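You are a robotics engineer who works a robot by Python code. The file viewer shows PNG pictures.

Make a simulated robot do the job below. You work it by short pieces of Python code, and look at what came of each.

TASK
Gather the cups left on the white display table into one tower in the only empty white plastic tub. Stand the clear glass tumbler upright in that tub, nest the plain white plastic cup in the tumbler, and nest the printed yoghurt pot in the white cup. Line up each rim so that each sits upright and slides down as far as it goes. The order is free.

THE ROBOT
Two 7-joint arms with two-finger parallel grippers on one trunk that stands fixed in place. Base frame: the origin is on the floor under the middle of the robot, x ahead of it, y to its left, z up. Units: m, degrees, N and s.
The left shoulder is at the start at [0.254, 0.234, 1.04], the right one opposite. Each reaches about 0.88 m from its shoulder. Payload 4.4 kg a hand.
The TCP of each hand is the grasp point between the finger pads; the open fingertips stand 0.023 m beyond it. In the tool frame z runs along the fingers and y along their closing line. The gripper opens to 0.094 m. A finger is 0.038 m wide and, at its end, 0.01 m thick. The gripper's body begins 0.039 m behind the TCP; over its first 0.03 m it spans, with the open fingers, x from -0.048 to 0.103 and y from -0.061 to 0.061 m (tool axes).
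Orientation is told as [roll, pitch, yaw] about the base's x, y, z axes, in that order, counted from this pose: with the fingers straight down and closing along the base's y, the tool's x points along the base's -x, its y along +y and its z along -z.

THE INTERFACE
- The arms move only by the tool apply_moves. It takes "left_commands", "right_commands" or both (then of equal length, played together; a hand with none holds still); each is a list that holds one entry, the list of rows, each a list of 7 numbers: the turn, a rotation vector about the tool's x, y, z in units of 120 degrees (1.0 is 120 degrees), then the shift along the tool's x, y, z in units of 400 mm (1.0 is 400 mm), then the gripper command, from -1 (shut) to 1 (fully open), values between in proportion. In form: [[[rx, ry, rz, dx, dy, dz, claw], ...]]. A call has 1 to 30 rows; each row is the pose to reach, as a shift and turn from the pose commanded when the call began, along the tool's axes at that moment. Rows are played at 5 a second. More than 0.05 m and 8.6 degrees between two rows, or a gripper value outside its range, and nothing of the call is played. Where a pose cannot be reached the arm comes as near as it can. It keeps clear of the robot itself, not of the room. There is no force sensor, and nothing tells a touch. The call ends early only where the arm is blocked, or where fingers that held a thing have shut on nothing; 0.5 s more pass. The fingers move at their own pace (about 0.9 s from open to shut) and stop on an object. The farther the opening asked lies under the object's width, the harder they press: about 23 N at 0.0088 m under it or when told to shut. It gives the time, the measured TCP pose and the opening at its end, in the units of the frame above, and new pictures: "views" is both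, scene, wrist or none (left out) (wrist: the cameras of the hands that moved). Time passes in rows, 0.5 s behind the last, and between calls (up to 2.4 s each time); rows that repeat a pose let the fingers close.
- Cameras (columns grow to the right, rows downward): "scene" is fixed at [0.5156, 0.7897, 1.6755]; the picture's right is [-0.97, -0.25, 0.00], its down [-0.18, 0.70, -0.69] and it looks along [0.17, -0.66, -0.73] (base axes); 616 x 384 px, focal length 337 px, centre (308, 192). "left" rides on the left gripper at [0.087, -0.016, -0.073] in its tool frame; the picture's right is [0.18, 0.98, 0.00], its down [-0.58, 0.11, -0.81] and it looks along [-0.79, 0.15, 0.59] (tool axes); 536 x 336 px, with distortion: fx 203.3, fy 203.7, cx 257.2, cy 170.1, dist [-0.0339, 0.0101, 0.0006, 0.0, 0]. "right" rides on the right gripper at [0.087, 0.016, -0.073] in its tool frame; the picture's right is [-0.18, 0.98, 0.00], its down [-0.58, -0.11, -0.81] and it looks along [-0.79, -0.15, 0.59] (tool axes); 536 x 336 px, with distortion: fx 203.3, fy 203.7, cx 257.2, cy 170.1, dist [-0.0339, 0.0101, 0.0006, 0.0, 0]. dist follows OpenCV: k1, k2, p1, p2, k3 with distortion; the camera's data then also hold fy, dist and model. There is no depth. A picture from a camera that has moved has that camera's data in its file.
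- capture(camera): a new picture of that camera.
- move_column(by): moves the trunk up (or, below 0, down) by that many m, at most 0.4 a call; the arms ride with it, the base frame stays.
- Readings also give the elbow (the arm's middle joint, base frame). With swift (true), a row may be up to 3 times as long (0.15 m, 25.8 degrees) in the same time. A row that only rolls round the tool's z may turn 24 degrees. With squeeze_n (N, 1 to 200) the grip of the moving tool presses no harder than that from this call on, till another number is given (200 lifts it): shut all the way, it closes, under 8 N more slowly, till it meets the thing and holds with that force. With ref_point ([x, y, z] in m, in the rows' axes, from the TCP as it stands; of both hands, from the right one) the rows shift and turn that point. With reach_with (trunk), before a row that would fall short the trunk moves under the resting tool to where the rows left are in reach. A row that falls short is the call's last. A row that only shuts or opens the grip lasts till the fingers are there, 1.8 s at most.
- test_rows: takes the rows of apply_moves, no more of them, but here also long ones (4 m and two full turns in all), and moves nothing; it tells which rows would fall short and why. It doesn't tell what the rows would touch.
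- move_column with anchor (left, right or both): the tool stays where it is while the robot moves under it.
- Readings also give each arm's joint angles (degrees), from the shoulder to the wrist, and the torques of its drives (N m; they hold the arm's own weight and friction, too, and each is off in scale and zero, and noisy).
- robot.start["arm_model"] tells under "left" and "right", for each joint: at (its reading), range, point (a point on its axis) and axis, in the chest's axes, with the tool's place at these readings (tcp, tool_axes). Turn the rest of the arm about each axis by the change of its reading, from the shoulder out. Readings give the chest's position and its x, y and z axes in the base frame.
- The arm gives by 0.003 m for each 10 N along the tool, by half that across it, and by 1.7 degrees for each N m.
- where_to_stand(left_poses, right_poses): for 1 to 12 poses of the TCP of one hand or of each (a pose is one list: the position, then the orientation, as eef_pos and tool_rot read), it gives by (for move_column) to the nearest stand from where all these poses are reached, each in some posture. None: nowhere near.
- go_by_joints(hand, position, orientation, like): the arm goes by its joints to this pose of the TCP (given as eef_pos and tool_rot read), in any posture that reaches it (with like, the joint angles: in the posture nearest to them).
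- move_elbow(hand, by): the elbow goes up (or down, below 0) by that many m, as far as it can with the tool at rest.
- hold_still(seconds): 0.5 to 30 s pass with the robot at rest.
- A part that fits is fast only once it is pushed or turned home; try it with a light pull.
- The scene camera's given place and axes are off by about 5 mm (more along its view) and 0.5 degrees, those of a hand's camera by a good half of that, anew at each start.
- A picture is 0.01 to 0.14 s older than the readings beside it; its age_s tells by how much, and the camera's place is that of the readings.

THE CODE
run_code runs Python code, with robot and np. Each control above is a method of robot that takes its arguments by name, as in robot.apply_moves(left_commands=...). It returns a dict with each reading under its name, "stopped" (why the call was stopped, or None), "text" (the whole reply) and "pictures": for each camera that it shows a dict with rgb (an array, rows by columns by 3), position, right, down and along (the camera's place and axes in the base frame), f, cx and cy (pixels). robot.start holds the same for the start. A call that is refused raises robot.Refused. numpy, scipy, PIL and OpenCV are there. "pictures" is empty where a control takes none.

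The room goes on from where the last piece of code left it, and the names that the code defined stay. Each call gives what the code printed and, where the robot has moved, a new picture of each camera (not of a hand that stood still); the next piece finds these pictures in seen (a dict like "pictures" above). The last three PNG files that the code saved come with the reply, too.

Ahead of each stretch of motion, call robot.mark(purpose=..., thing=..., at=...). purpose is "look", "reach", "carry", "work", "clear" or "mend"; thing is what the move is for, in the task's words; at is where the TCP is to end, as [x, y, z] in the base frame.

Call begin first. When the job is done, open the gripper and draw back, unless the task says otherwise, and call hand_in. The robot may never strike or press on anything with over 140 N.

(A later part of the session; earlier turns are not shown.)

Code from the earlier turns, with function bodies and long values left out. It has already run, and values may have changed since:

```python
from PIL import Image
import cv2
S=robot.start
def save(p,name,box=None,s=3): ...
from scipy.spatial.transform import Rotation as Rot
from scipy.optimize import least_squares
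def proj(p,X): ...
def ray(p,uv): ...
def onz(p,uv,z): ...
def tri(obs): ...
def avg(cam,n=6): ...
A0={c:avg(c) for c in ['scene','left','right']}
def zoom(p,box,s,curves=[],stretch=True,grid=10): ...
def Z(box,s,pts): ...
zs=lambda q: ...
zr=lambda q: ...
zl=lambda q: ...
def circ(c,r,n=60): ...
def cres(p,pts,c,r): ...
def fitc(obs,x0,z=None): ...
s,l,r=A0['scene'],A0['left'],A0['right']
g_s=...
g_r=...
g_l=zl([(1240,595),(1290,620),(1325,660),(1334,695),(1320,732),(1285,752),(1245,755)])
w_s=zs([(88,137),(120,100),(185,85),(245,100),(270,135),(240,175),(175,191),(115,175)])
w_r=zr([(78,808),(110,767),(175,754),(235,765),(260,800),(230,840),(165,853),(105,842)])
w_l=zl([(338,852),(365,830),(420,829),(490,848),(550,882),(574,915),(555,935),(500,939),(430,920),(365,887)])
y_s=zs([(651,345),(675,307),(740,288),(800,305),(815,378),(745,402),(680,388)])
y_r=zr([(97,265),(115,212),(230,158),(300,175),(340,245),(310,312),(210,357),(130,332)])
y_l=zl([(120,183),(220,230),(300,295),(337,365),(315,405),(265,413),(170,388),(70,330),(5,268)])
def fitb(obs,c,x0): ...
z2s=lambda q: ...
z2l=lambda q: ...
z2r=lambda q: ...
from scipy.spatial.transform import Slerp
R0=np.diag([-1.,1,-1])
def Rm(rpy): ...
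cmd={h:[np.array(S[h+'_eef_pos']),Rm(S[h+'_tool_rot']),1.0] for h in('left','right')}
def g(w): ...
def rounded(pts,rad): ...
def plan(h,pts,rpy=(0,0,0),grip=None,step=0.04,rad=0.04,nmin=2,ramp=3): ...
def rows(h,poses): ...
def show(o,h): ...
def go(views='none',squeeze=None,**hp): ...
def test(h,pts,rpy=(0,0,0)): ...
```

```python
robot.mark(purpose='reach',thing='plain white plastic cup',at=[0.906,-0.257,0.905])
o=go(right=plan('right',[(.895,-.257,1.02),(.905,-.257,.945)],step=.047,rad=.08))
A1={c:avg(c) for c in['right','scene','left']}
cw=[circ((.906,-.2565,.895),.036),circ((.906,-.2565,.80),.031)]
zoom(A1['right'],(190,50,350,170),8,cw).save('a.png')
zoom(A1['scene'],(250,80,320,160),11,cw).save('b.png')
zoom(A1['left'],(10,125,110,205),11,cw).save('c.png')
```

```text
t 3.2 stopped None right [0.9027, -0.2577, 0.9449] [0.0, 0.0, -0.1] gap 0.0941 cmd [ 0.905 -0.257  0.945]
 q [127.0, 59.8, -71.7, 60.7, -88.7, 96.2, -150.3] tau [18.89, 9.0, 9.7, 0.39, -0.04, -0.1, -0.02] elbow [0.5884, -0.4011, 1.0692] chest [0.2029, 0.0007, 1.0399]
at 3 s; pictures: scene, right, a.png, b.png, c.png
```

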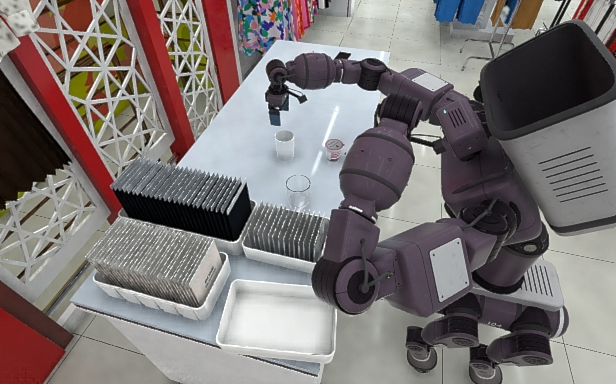

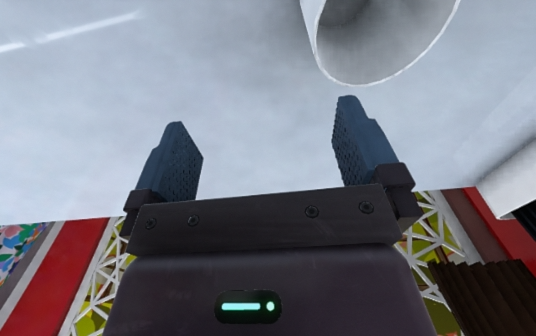

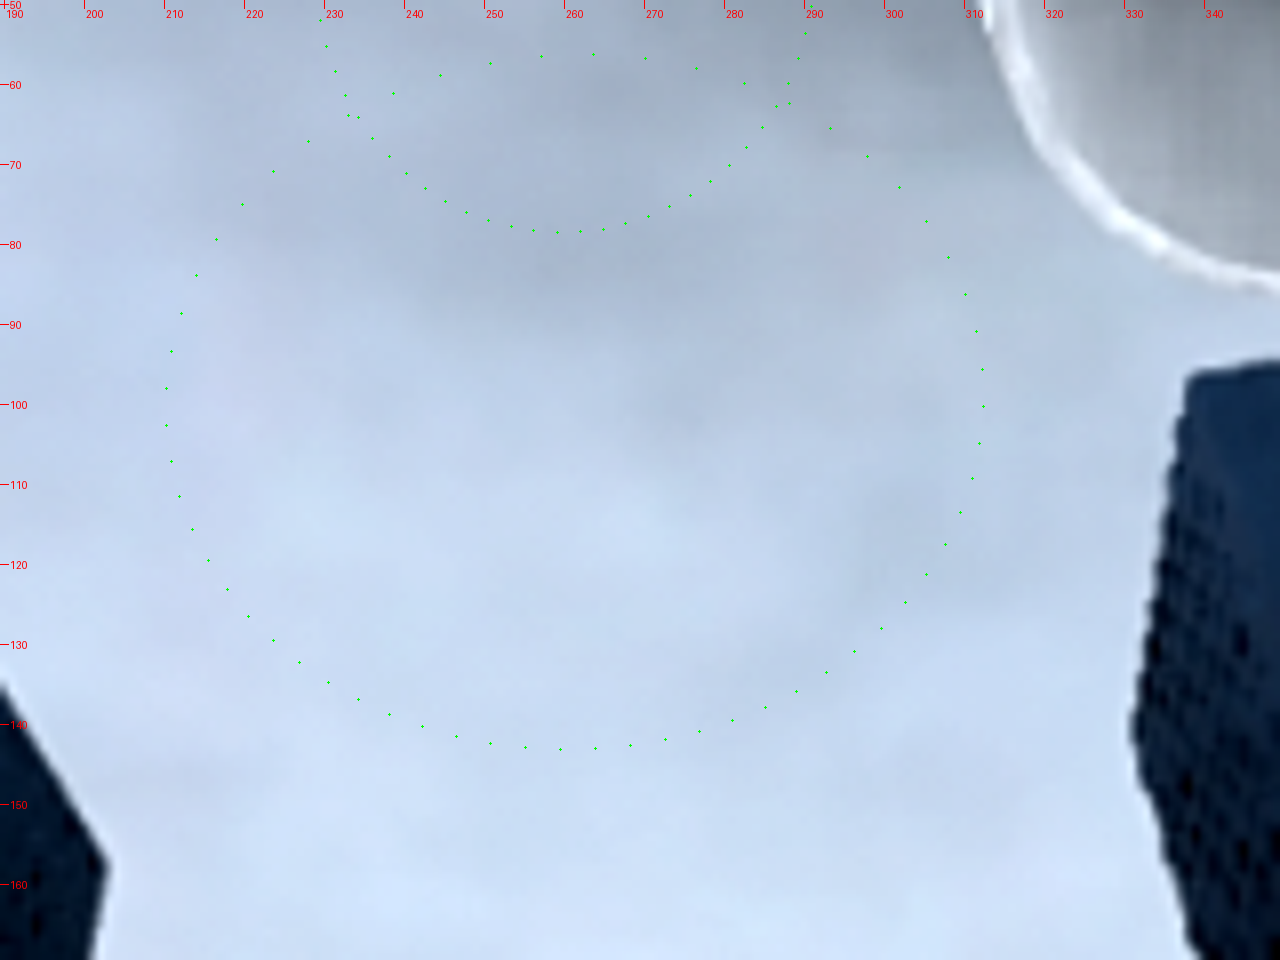

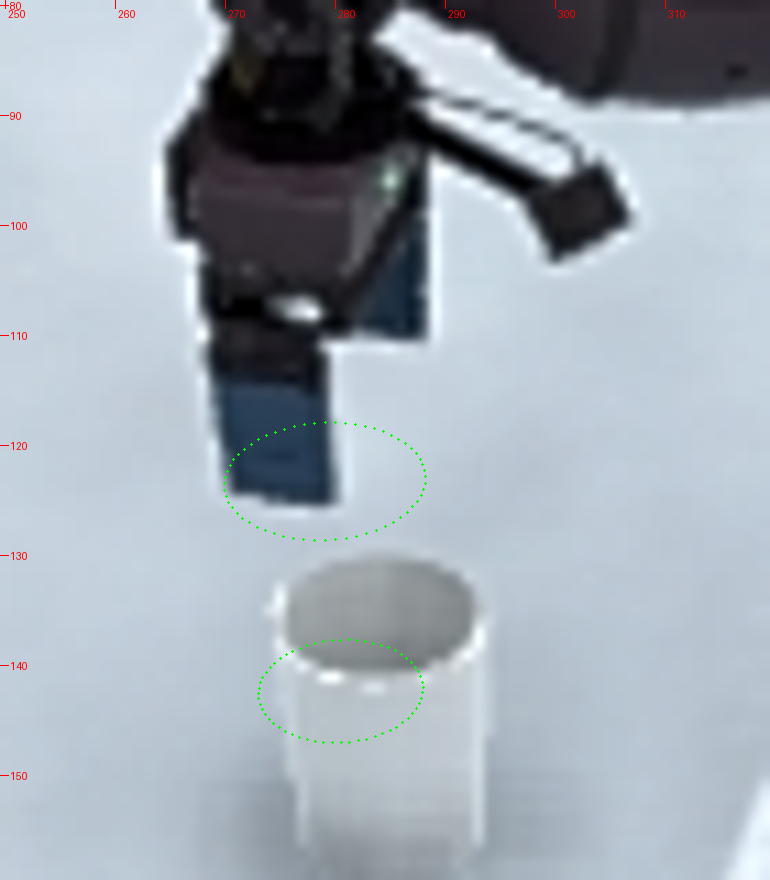

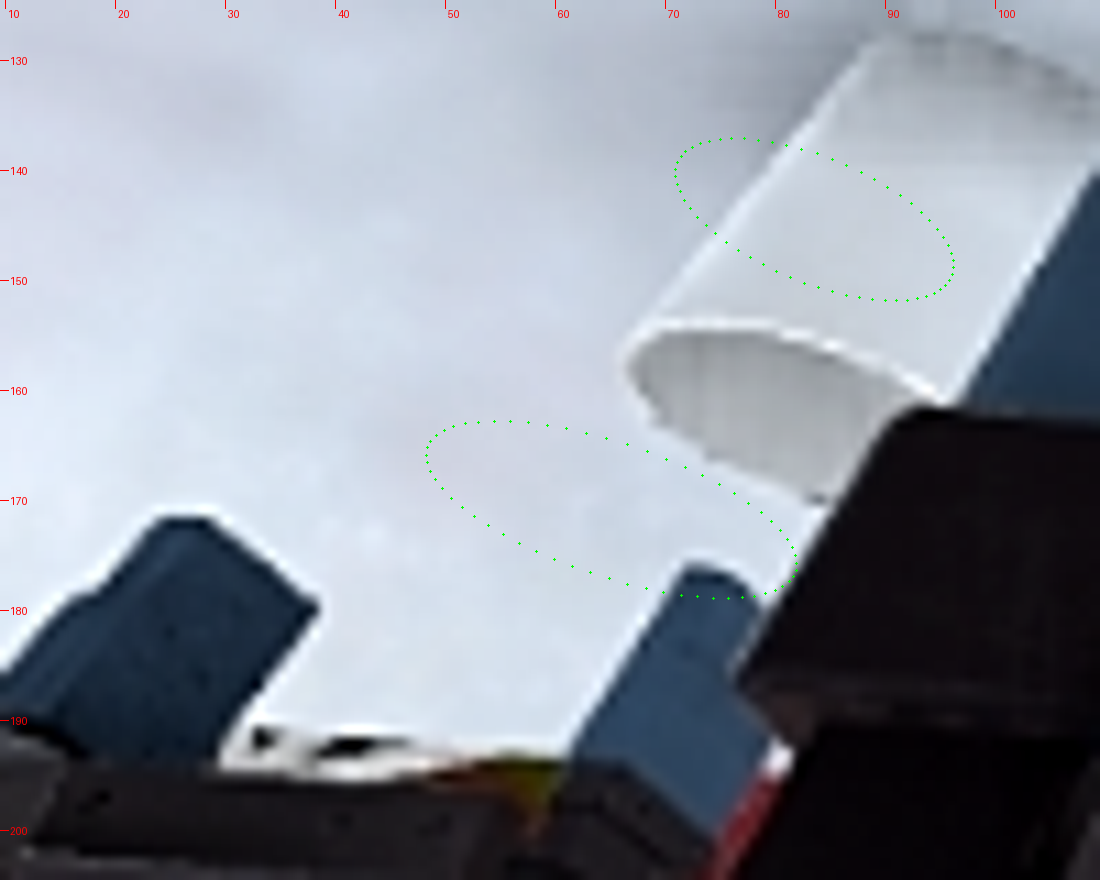

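```python
B1={c:avg(c) for c in['right','scene','left']}
print(tri([(B1['scene'],(284,135.3)),(B1['left'],(82,162))]))
zoom(B1['right'],(285,0,475,100),7).save('a.png')
d=np.abs(B1['scene']['rgb'].astype(int)-A0['scene']['rgb']).max(2)
d2=np.abs(B1['right']['rgb'].astype(int)-A1['right']['rgb']).max(2)
print('right change since arrival',d2.max(),(d2>15).sum())
Image.fromarray(np.clip(d*4,0,255).astype(np.uint8)).resize((1232,768)).save('b.png')
```

```text
(array([ 0.8695872 , -0.20371202,  0.88345526]), [array([ 0. , -0.4]), array([ 0.7, -0.4])])
right change since arrival 9 0
at 3 s; pictures: a.png, b.png
```

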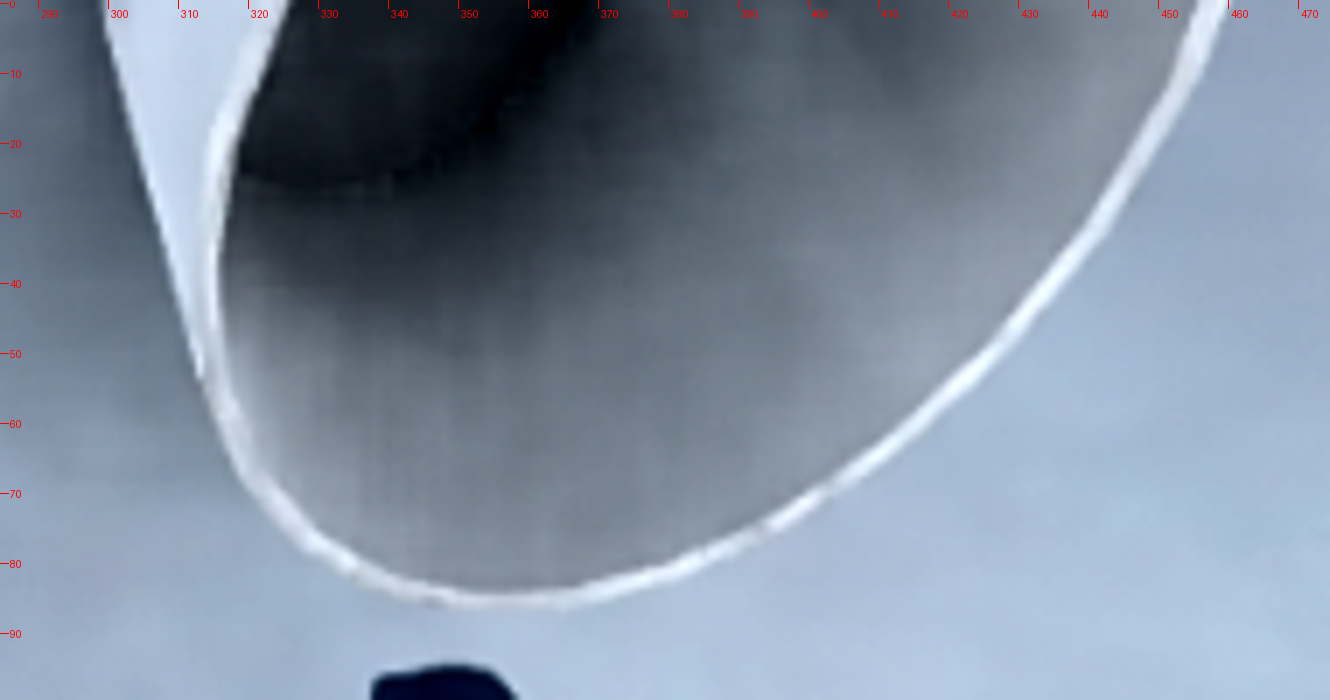

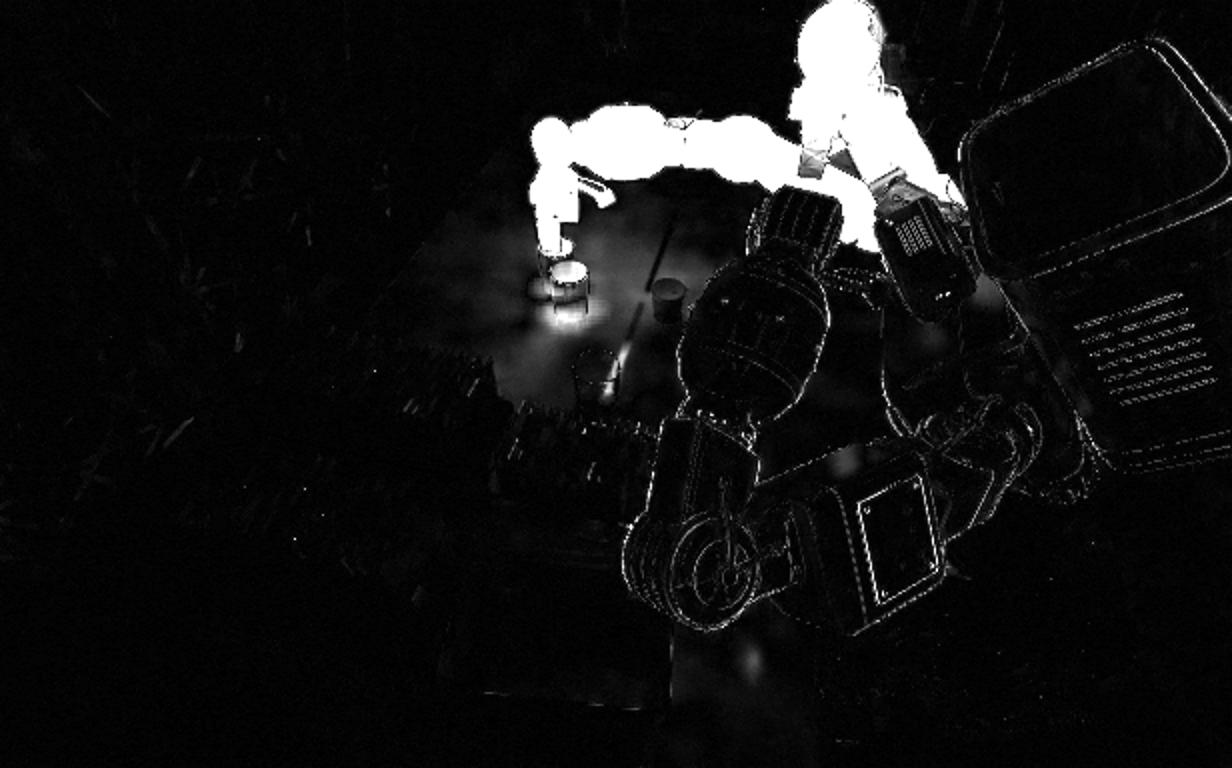

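```python
w1_r=Z((285,0),7,[(270,5),(235,70),(207,150),(202,270),(205,370),(235,475),(300,548),(400,595),(520,609),(680,580),(830,502),(980,378),(1100,238),(1190,90),(1224,5)])
w1_ri=Z((285,0),7,[(288,5),(238,135),(219,270),(235,390),(280,490),(400,577),(520,593),(680,560),(830,480),(980,352),(1090,218),(1170,85),(1200,5)])
w1_s=Z((250,80),11,[(277,610),(310,568),(380,549),(450,567),(485,605),(450,662),(375,684),(305,662)])
w1_l=Z((10,125),11,[(621,362),(650,327),(730,316),(830,340),(920,380),(655,425),(730,468),(820,505)])
print(fitc([(B1['right'],w1_r),(B1['scene'],w1_s),(B1['left'],w1_l)],[.865,-.198,.893,.036]))
print(fitc([(B1['right'],w1_r),(B1['left'],w1_l)],[.865,-.198,.893,.036]))
for z in(.885,.89,.895):print(fitc([(B1['right'],w1_r)],[.865,-.198,.893,.036],z),fitc([(B1['right'],w1_ri)],[.865,-.198,.893,.036],z))
# finger corners as a check on the cameras
T=np.array(o['right_eef_pos'])
fc=np.array([T+[sx*.019,sy*.047,-.023] for sy in(-1,1) for sx in(-1,1)])
for c in B1:print(c,proj(B1[c],fc).round(1).tolist())
```

```text
(array([ 0.8658, -0.1868,  0.8951,  0.035 ]), 1.45)
(array([ 0.8658, -0.1869,  0.8954,  0.0349]), 1.65)
(array([ 0.8706, -0.1821,  0.885 ,  0.0376]), 0.5) (array([ 0.8702, -0.1821,  0.885 ,  0.0358]), 0.18)
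(array([ 0.8685, -0.1844,  0.89  ,  0.0362]), 0.5) (array([ 0.8682, -0.1844,  0.89  ,  0.0344]), 0.18)
(array([ 0.8665, -0.1867,  0.895 ,  0.0347]), 0.5) (array([ 1.0196,  1.0343,  0.895 , -0.173 ]), 0.0)
right [[174.7, 118.4], [200.5, 158.8], [341.2, 92.1], [333.2, 142.4]]
scene [[287.7, 111.5], [278.6, 110.1], [280.5, 125.0], [271.0, 123.5]]
left [[32.6, 172.8], [42.9, 181.2], [74.7, 176.9], [82.3, 184.8]]
at 3 s; pictures: none, as the robot has not moved
```

```python
print(fitc([(B1['right'],w1_r),(B1['scene'],w1_s)],[.868,-.185,.89,.036]))
off=cmd['right'][0]-np.array(o['right_eef_pos'])
robot.mark(purpose='reach',thing='plain white plastic cup',at=[0.868,-0.185,0.905])
o=go(right=plan('right',[np.array((.8685,-.185,.945))+off,np.array((.8685,-.185,.905))+off],step=.022,rad=.02))
A2={c:avg(c) for c in['right','scene']}
cw=[circ((.8685,-.1844,.89),.0362),circ((.8685,-.1844,.80),.031)]
zoom(A2['right'],(160,40,380,210),6,cw).save('a.png')
zoom(A2['scene'],(250,100,320,170),11,cw).save('b.png')
```

```text
(array([ 0.8665, -0.1865,  0.8947,  0.0349]), 0.55)
t 5.3 stopped None right [0.8702, -0.1836, 0.9047] [0.0, 0.0, -0.1] gap 0.0941 cmd [ 0.8708 -0.1843  0.9051]
 q [123.8, 57.8, -71.5, 72.1, -89.6, 93.1, -137.7] tau [18.82, 8.89, 10.62, -0.23, -0.02, -0.06, -0.14] elbow [0.595, -0.3949, 1.0492] chest [0.2032, 0.0006, 1.0398]
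at 5 s; pictures: scene, right, a.png, b.png
```

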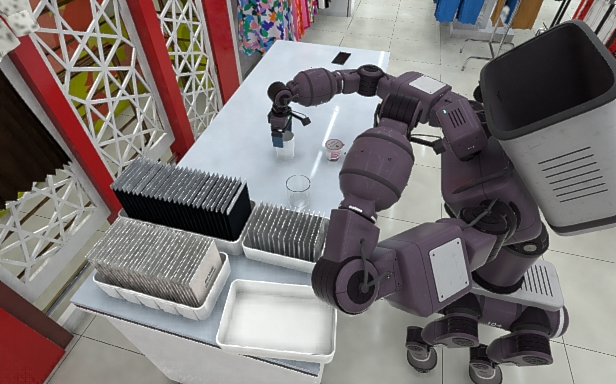

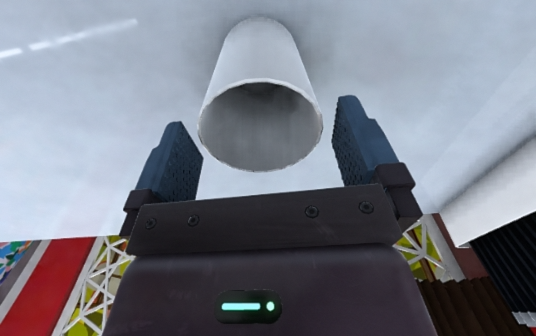

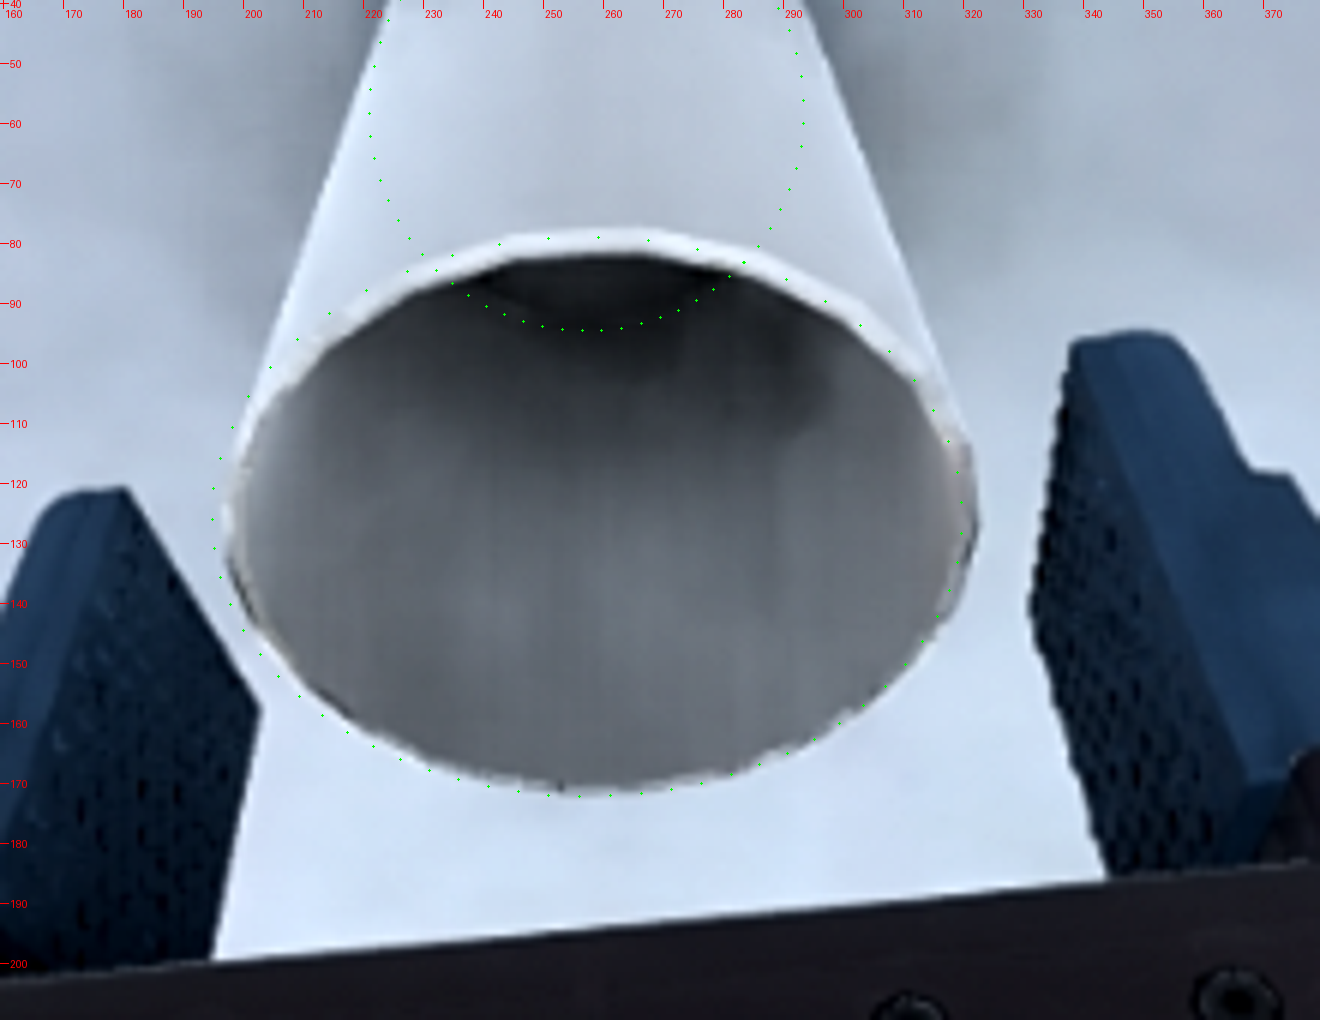

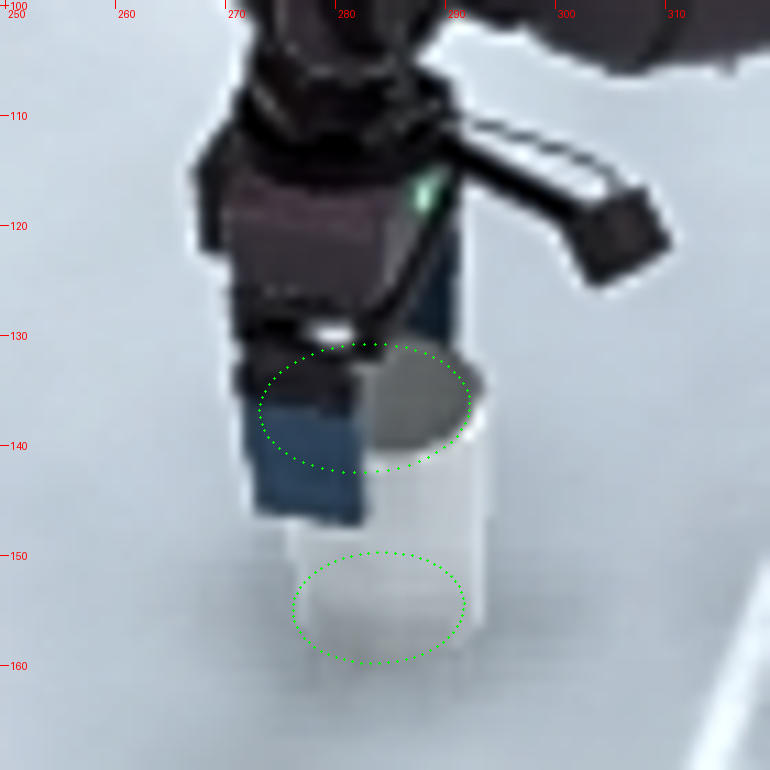

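```python
w2=Z((160,40),6,[(222,510),(252,410),(320,330),(410,268),(510,234),(600,227),(660,229),(760,255),(860,308),(935,380),(972,455),(979,520),(955,608),(900,678),(820,738),(720,780),(600,796),(470,781),(370,738),(280,662),(229,575)])
xw,e=fitc([(B1['right'],w1_r),(A2['right'],w2)],[.868,-.185,.89,.036]);print(xw,e)
zoom(A2['right'],(200,0,320,100),9,[circ((xw[0],xw[1],.80),.031)]).save('a.png')
```

```text
[ 0.8695 -0.1835  0.8883  0.0368] 0.56
at 5 s; pictures: a.png
```

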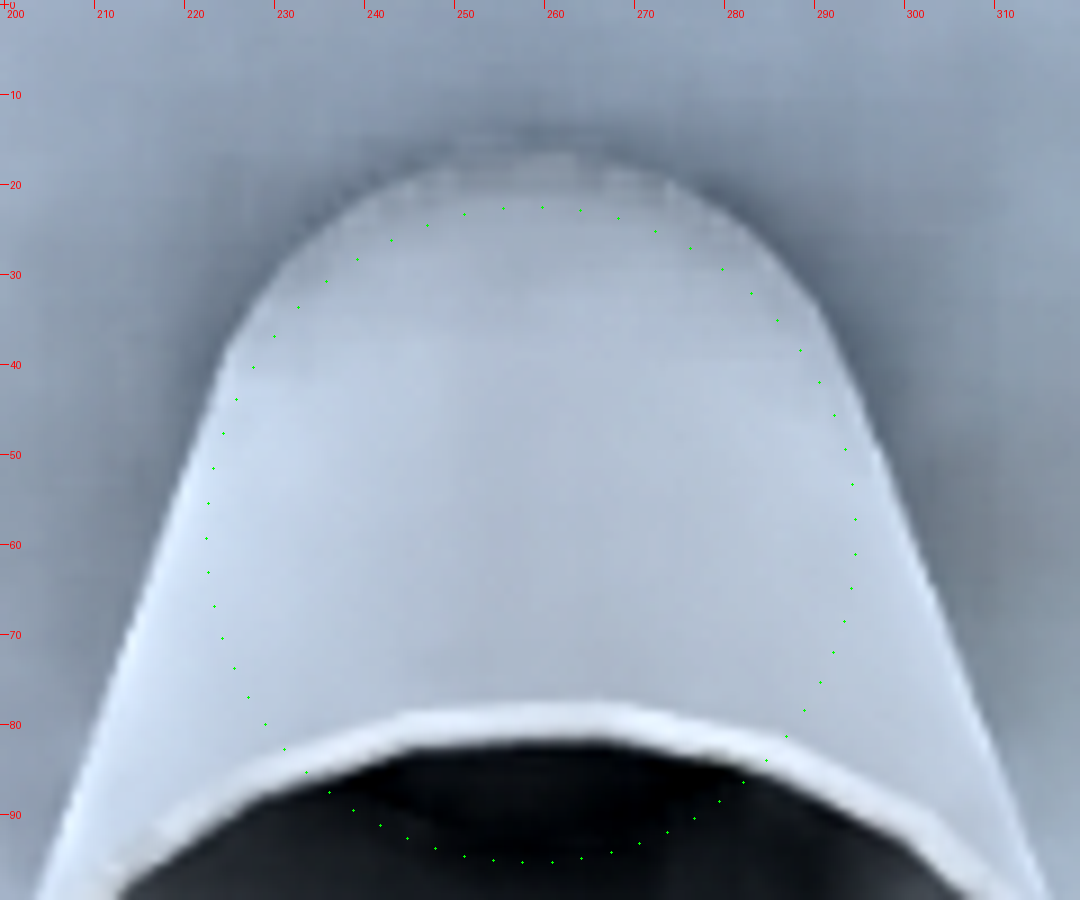

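```python
robot.mark(purpose='reach',thing='plain white plastic cup',at=[0.870,-0.184,0.902])
p=cmd['right'][0]+[-.0005,0,-.003];R=Rm((0,0,0))
o=go(right=[(p,R,1.),(p,R,-1.)],squeeze=10)
A3={c:avg(c) for c in['right','scene']}
zoom(A3['right'],(160,0,380,210),6).save('a.png')
```

```text
t 7.1 stopped None right [0.8704, -0.1854, 0.9009] [0.0, 0.1, -0.1] gap 0.0729 cmd [ 0.8703 -0.1843  0.9021]
 q [123.5, 57.7, -71.6, 72.1, -89.7, 92.8, -137.7] tau [19.53, 9.01, 10.78, 0.56, 0.0, 0.02, -0.02] elbow [0.5898, -0.3926, 1.0452] chest [0.2032, 0.0006, 1.0398]
at 7 s; pictures: scene, right, a.png
```

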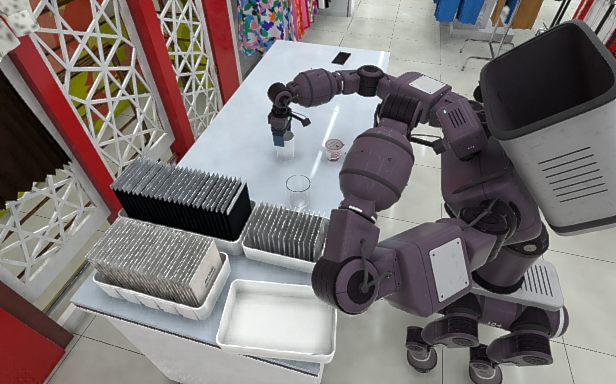

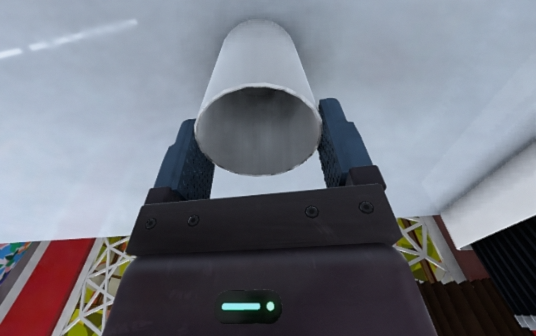

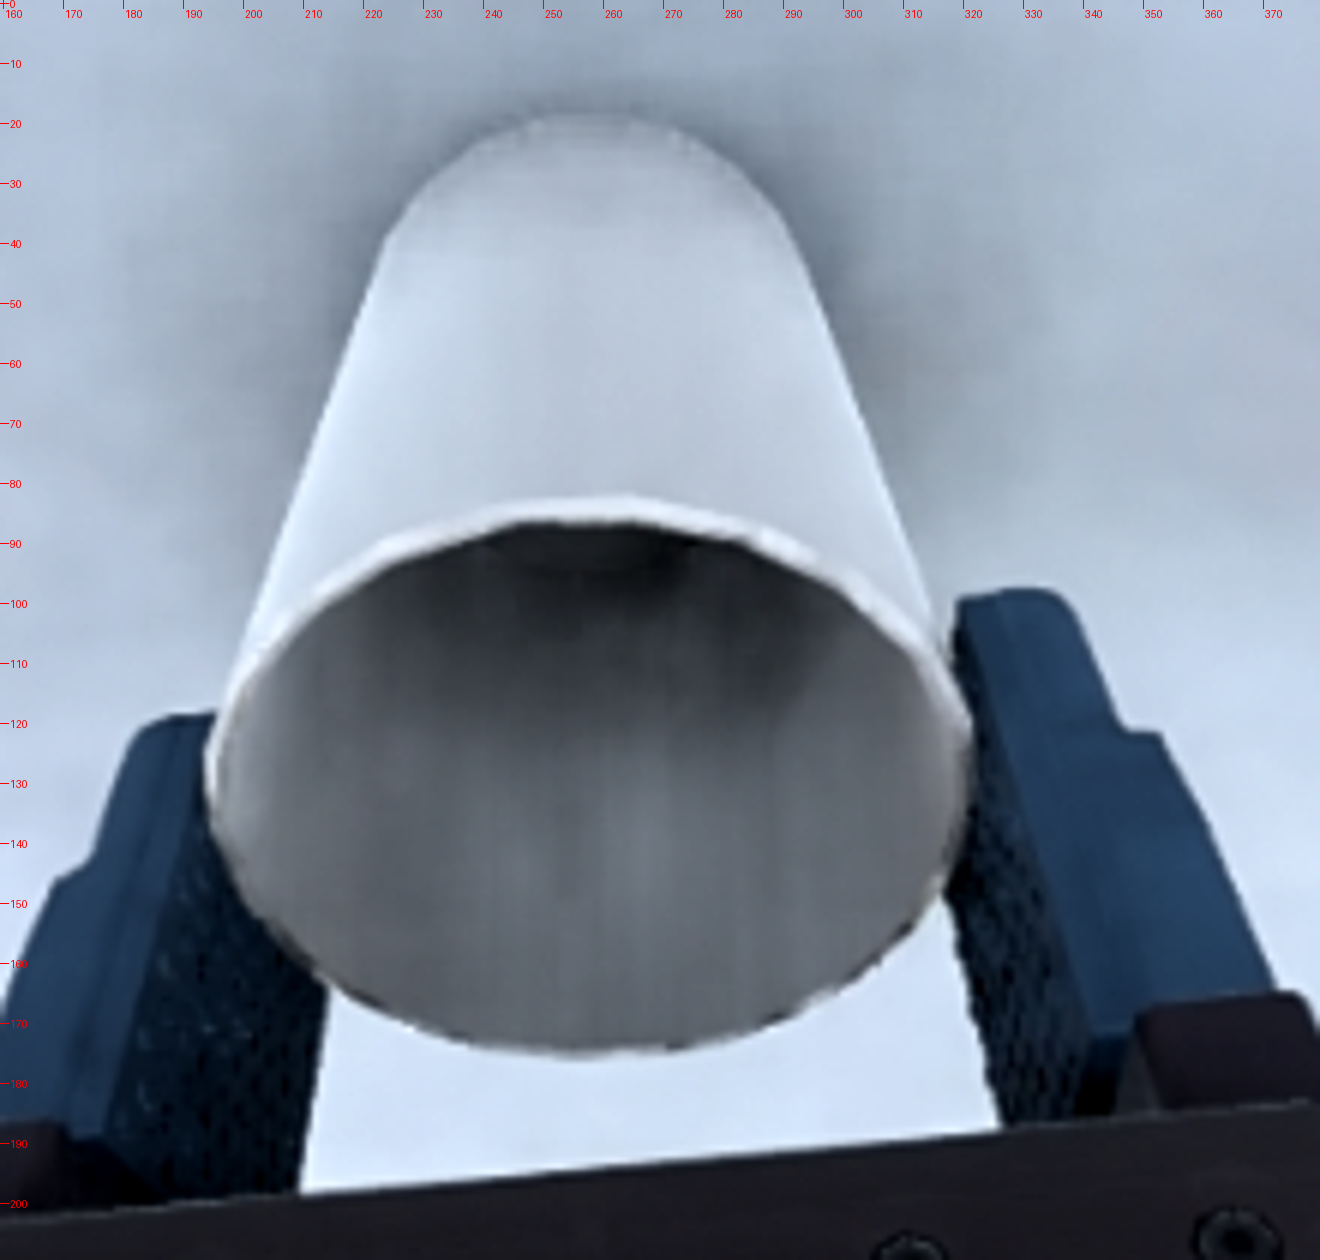

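```python
robot.mark(purpose='carry',thing='plain white plastic cup',at=[0.748,0.038,0.912])
o=go(right=plan('right',[(.865,-.175,1.0),(.76,.015,1.035),(.748,.038,1.008)],step=.04,rad=.06))
A4={c:avg(c) for c in['right','scene','left']}
T=np.array(o['right_eef_pos'])
cw=[circ((.748,.037,.887),.039),circ(T+[0,0,-.101],.033)]
zoom(A4['right'],(185,0,335,110),8,cw).save('a.png')
zoom(A4['scene'],(265,135,335,215),11,cw).save('b.png')
zoom(A4['left'],(130,90,210,180),11,cw).save('c.png')
```

```text
t 9.8 stopped None right [0.7469, 0.0392, 1.0081] [-0.1, 0.0, -0.1] gap 0.0729 cmd [0.748 0.038 1.008]
 q [136.4, 41.6, -69.3, 83.9, -83.0, 101.1, -106.3] tau [19.57, 7.41, 11.86, -1.14, 0.11, -0.06, -0.1] elbow [0.6228, -0.2781, 1.1005] chest [0.2046, -0.0001, 1.0385]
at 10 s; pictures: scene, right, a.png, b.png, c.png
```

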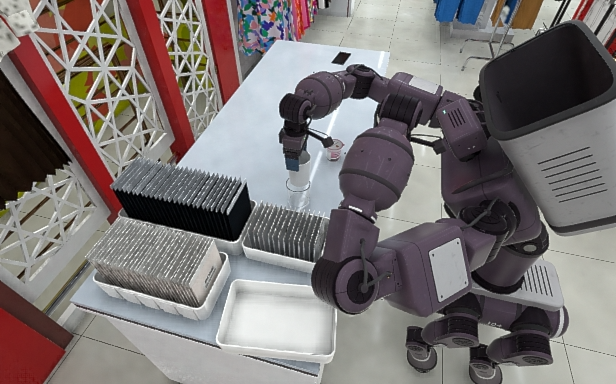

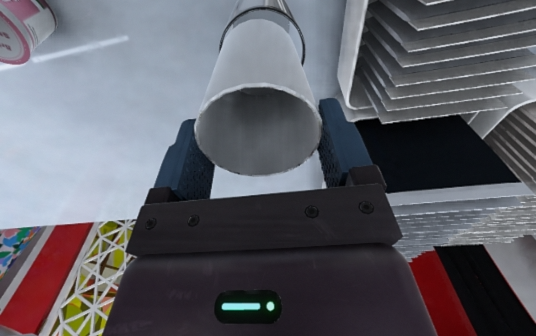

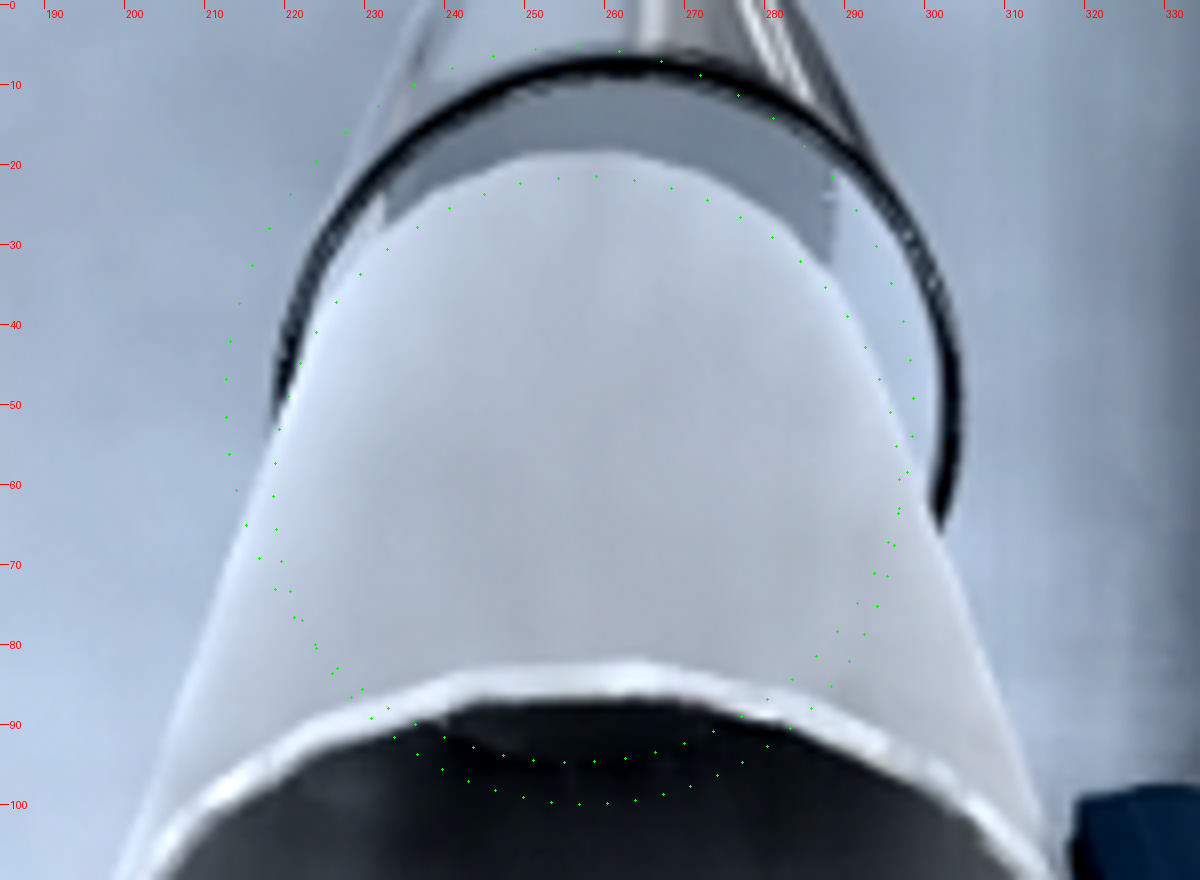

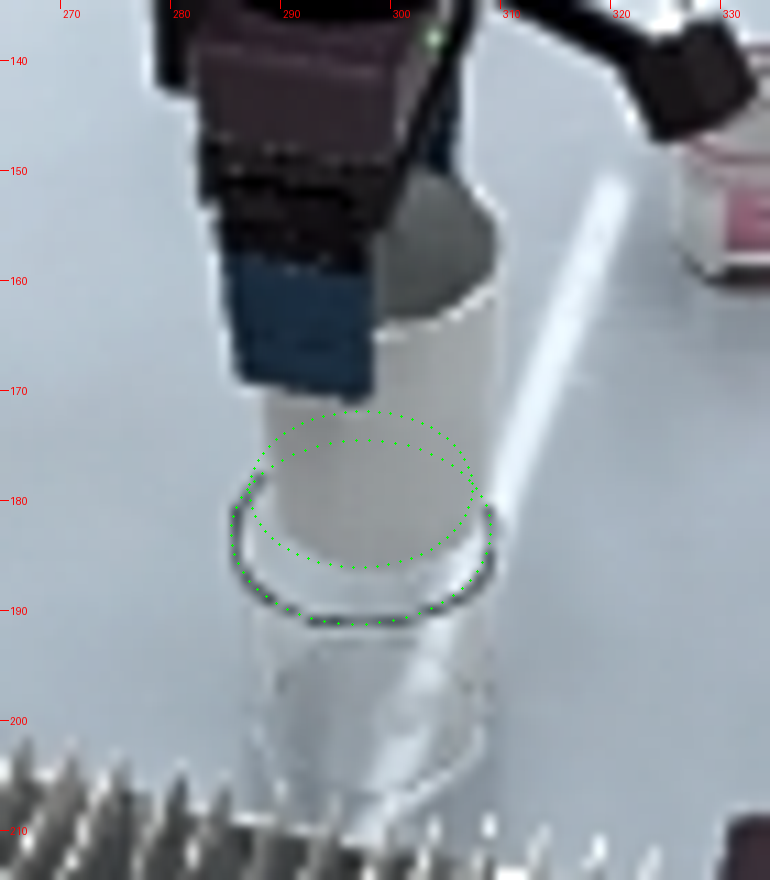

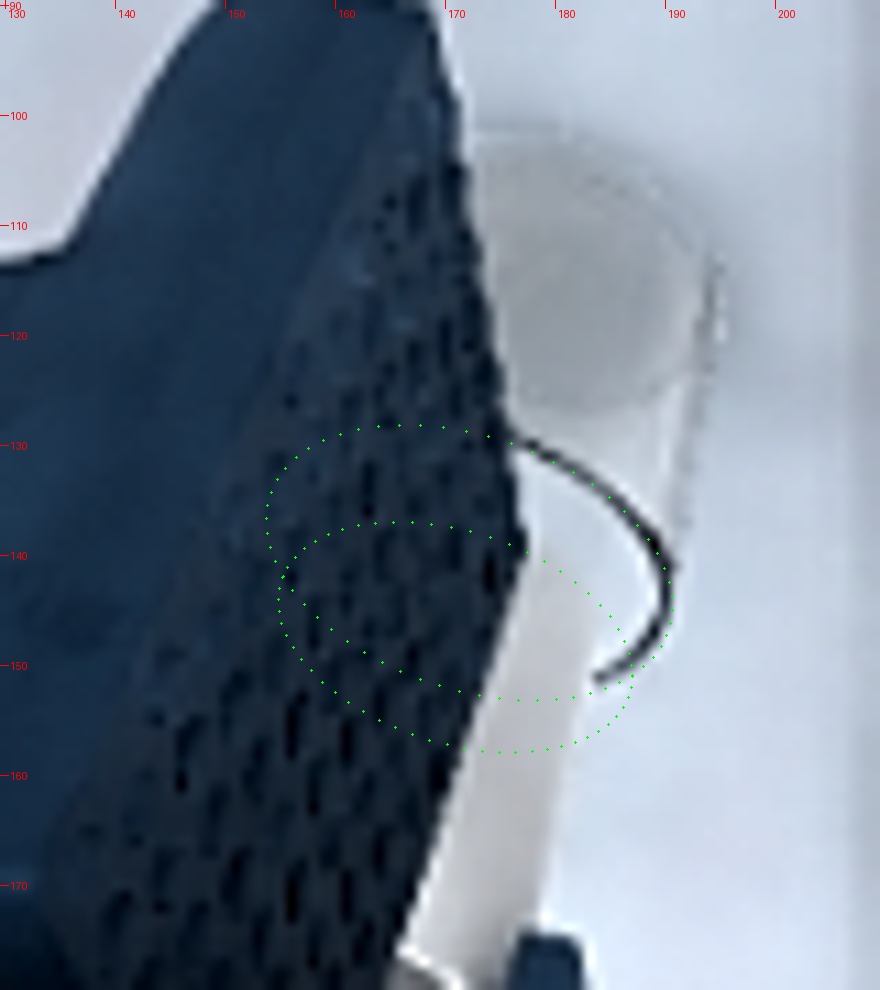

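```python
g4=Z((185,0),8,[(282,400),(295,315),(330,235),(390,160),(460,110),(540,76),(620,65),(700,72),(780,103),(850,155),(910,235),(942,320),(952,410),(941,510)])
b4=Z((185,0),8,[(322,297),(385,230),(440,189),(520,155),(605,149),(690,168),(770,213),(830,270)])
for z in(.88,.885,.89):print('glass',fitc([(A4['right'],g4)],[.748,.04,.887,.039],z))
print(fitc([(A4['right'],g4),(A0['right'],g_r)],[.748,.04,.887,.039]),fitc([(A4['right'],g4),(A0['scene'],g_s)],[.748,.04,.887,.039]),fitc([(A4['right'],g4),(A0['left'],g_l)],[.748,.04,.887,.039]))
for dz in(.096,.101,.106):print('base',fitc([(A4['right'],b4)],[.747,.04,.9,.033],T[2]-dz))
w4=Z((160,0),6,[(204,760),(245,650),(310,590),(390,538),(500,502),(630,494),(760,525),(860,580),(935,650),(972,730),(950,865),(890,948),(800,1010),(690,1047),(580,1059),(460,1045),(350,1000),(260,920)])
print('rim',fitc([(A4['right'],w4)],[.747,.04,.9,.036],T[2]-.0125),T)
```

```text
glass (array([0.7527, 0.0418, 0.88  , 0.0397]), 0.17)
glass (array([0.7505, 0.0421, 0.885 , 0.0387]), 0.17)
glass (array([0.7482, 0.0424, 0.89  , 0.0377]), 0.17)
(array([0.7522, 0.0416, 0.883 , 0.0396]), 0.6) (array([0.7472, 0.0425, 0.8926, 0.0373]), 0.44) (array([0.7485, 0.0423, 0.8873, 0.0375]), 0.89)
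base (array([0.7417, 0.0401, 0.9121, 0.0312]), 0.22)
base (array([0.744 , 0.0397, 0.9071, 0.0322]), 0.22)
base (array([0.7464, 0.0392, 0.9021, 0.0331]), 0.22)
rim (array([0.746 , 0.0394, 0.9956, 0.0363]), 0.43) [0.7469 0.0392 1.0081]
at 10 s; pictures: none, as the robot has not moved
```

```python
robot.mark(purpose='carry',thing='plain white plastic cup',at=[0.751,0.042,0.912])
p=cmd['right'][0]+[.004,.003,0]
o=go(right=plan('right',[(p[0],p[1],1.0),(p[0],p[1],.958)],step=.012,rad=.005,ramp=2))
A5={c:avg(c) for c in['right','scene']}
T=np.array(o['right_eef_pos'])
cw=[circ((.751,.042,.884),.039)]
zoom(A5['right'],(185,0,335,130),8,cw).save('a.png')
zoom(A5['scene'],(265,135,335,215),11).save('b.png')
```

```text
t 11.4 stopped None right [0.7505, 0.0404, 0.958] [0.0, 0.1, -0.1] gap 0.0729 cmd [0.752 0.041 0.958]
 q [133.4, 41.3, -72.0, 85.3, -85.3, 96.8, -106.1] tau [19.9, 7.61, 11.32, -0.33, 0.02, -0.04, -0.07] elbow [0.6287, -0.2784, 1.0747] chest [0.205, -0.0001, 1.0381]
at 11 s; pictures: scene, right, a.png, b.png
```

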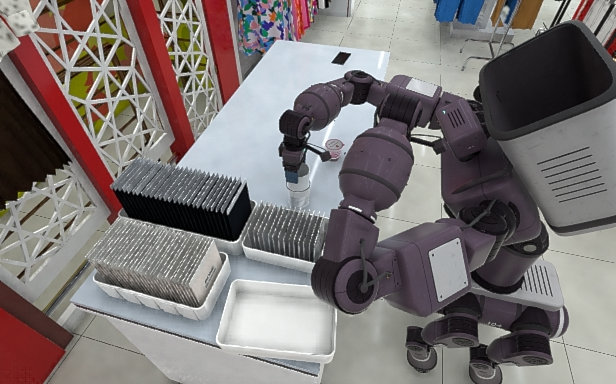

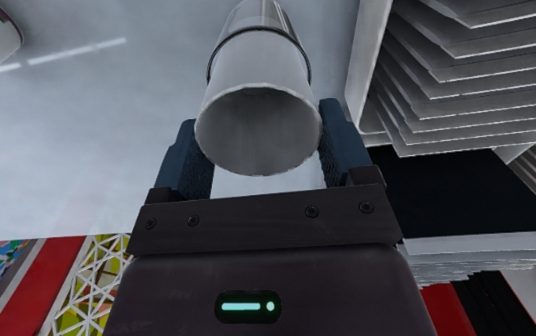

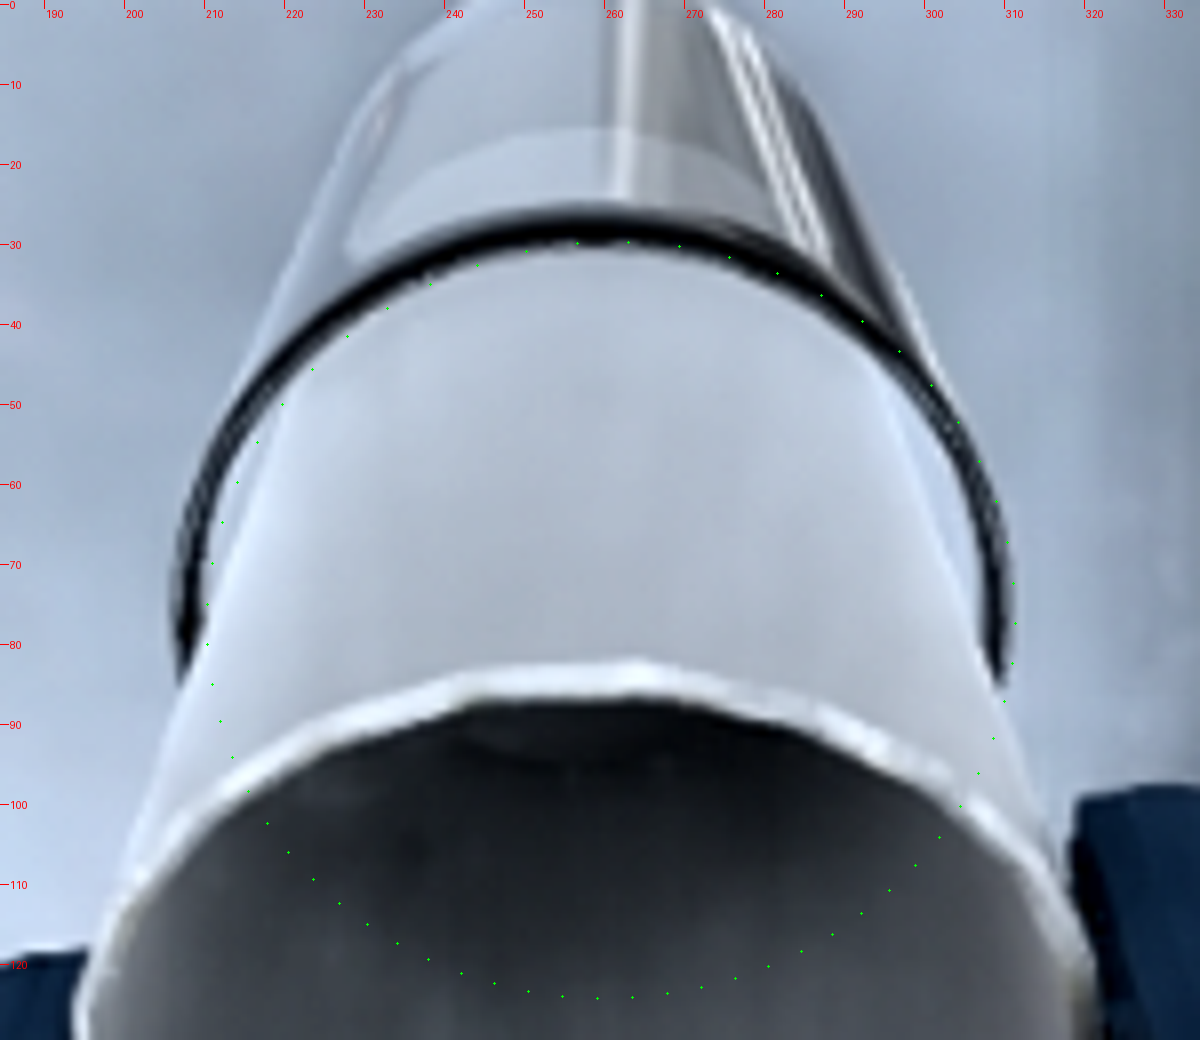

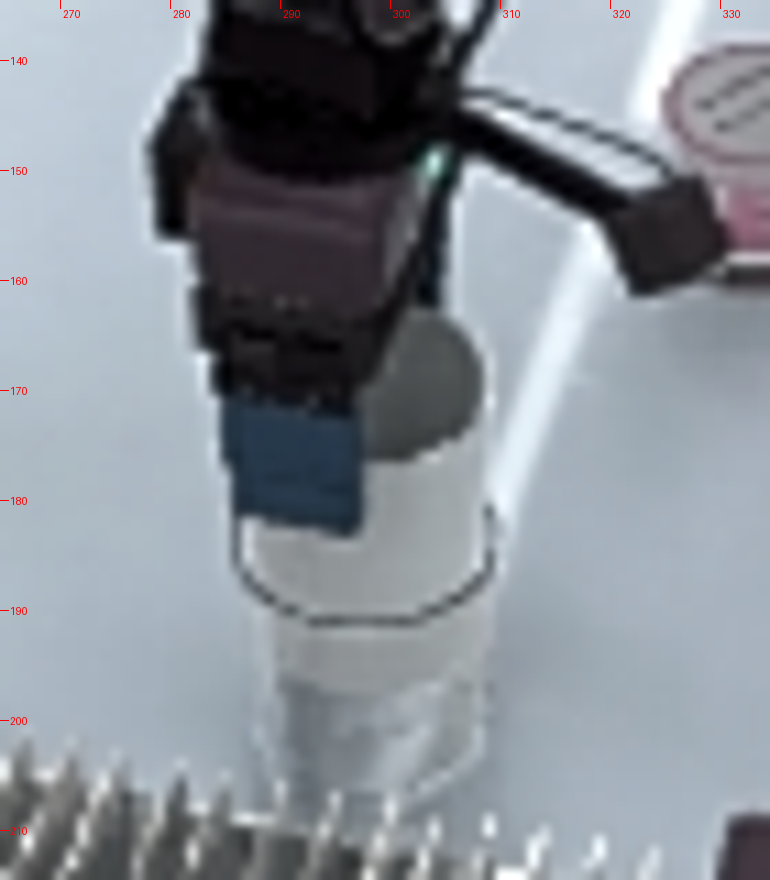

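```python
g5=Z((185,0),8,[(187,640),(191,550),(220,450),(275,365),(350,298),(440,253),(520,233),(600,227),(700,241),(800,282),(880,345),(945,430),(982,520),(995,610),(995,660)])
print(fitc([(A4['right'],g4),(A5['right'],g5)],[.748,.04,.887,.039]))
print(fitc([(A5['right'],g5)],[.748,.04,.887,.039],.884))
print('floor',fitb([(A0['right'],zr([(915,235),(935,272),(990,283),(1060,260),(1120,215),(1143,165),(1130,135),(1080,122),(1010,140),(945,185)]))],(.7522,.0416),[.81,.033]))
print('outer base',fitb([(A0['right'],zr([(897,215),(920,165),(980,120),(1050,97),(1105,102)]))],(.7522,.0416),[.8,.033]))
print('floor left',fitb([(A4['left'],Z((130,90),11,[(520,398),(590,412),(660,390),(695,340),(690,265),(640,205),(580,175)]))],(.748,.037),[.81,.033]))
```

```text
(array([0.7589, 0.0394, 0.8676, 0.0429]), 1.02)
(array([0.7494, 0.0401, 0.884 , 0.0389]), 0.24)
floor (array([0.8032, 0.0314]), np.float64(0.8473358367532684))
outer base (array([0.7948, 0.0351]), np.float64(1.1079303807372438))
floor left (array([0.8021, 0.0318]), np.float64(0.876329951624397))
at 11 s; pictures: none, as the robot has not moved
```

```python
p=cmd['right'][0].copy()
o=go(right=plan('right',[(p[0]-.0004,p[1],.911)],step=.012,ramp=3),squeeze=6)
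A6={c:avg(c) for c in['right','scene']}
zoom(A6['right'],(160,0,380,210),6).save('a.png')
zoom(A6['scene'],(265,135,335,215),11).save('b.png')
```

```text
t 13.1 stopped None right [0.7505, 0.0414, 0.9152] [0.1, -0.1, -0.1] gap 0.0732 cmd [0.7516 0.041  0.911 ]
 q [129.9, 40.9, -73.5, 86.2, -88.3, 93.6, -105.9] tau [16.39, 5.3, 7.96, 0.95, 0.12, 0.02, -0.03] elbow [0.6294, -0.283, 1.055] chest [0.2045, -0.0001, 1.0381]
at 13 s; pictures: scene, right, a.png, b.png
```

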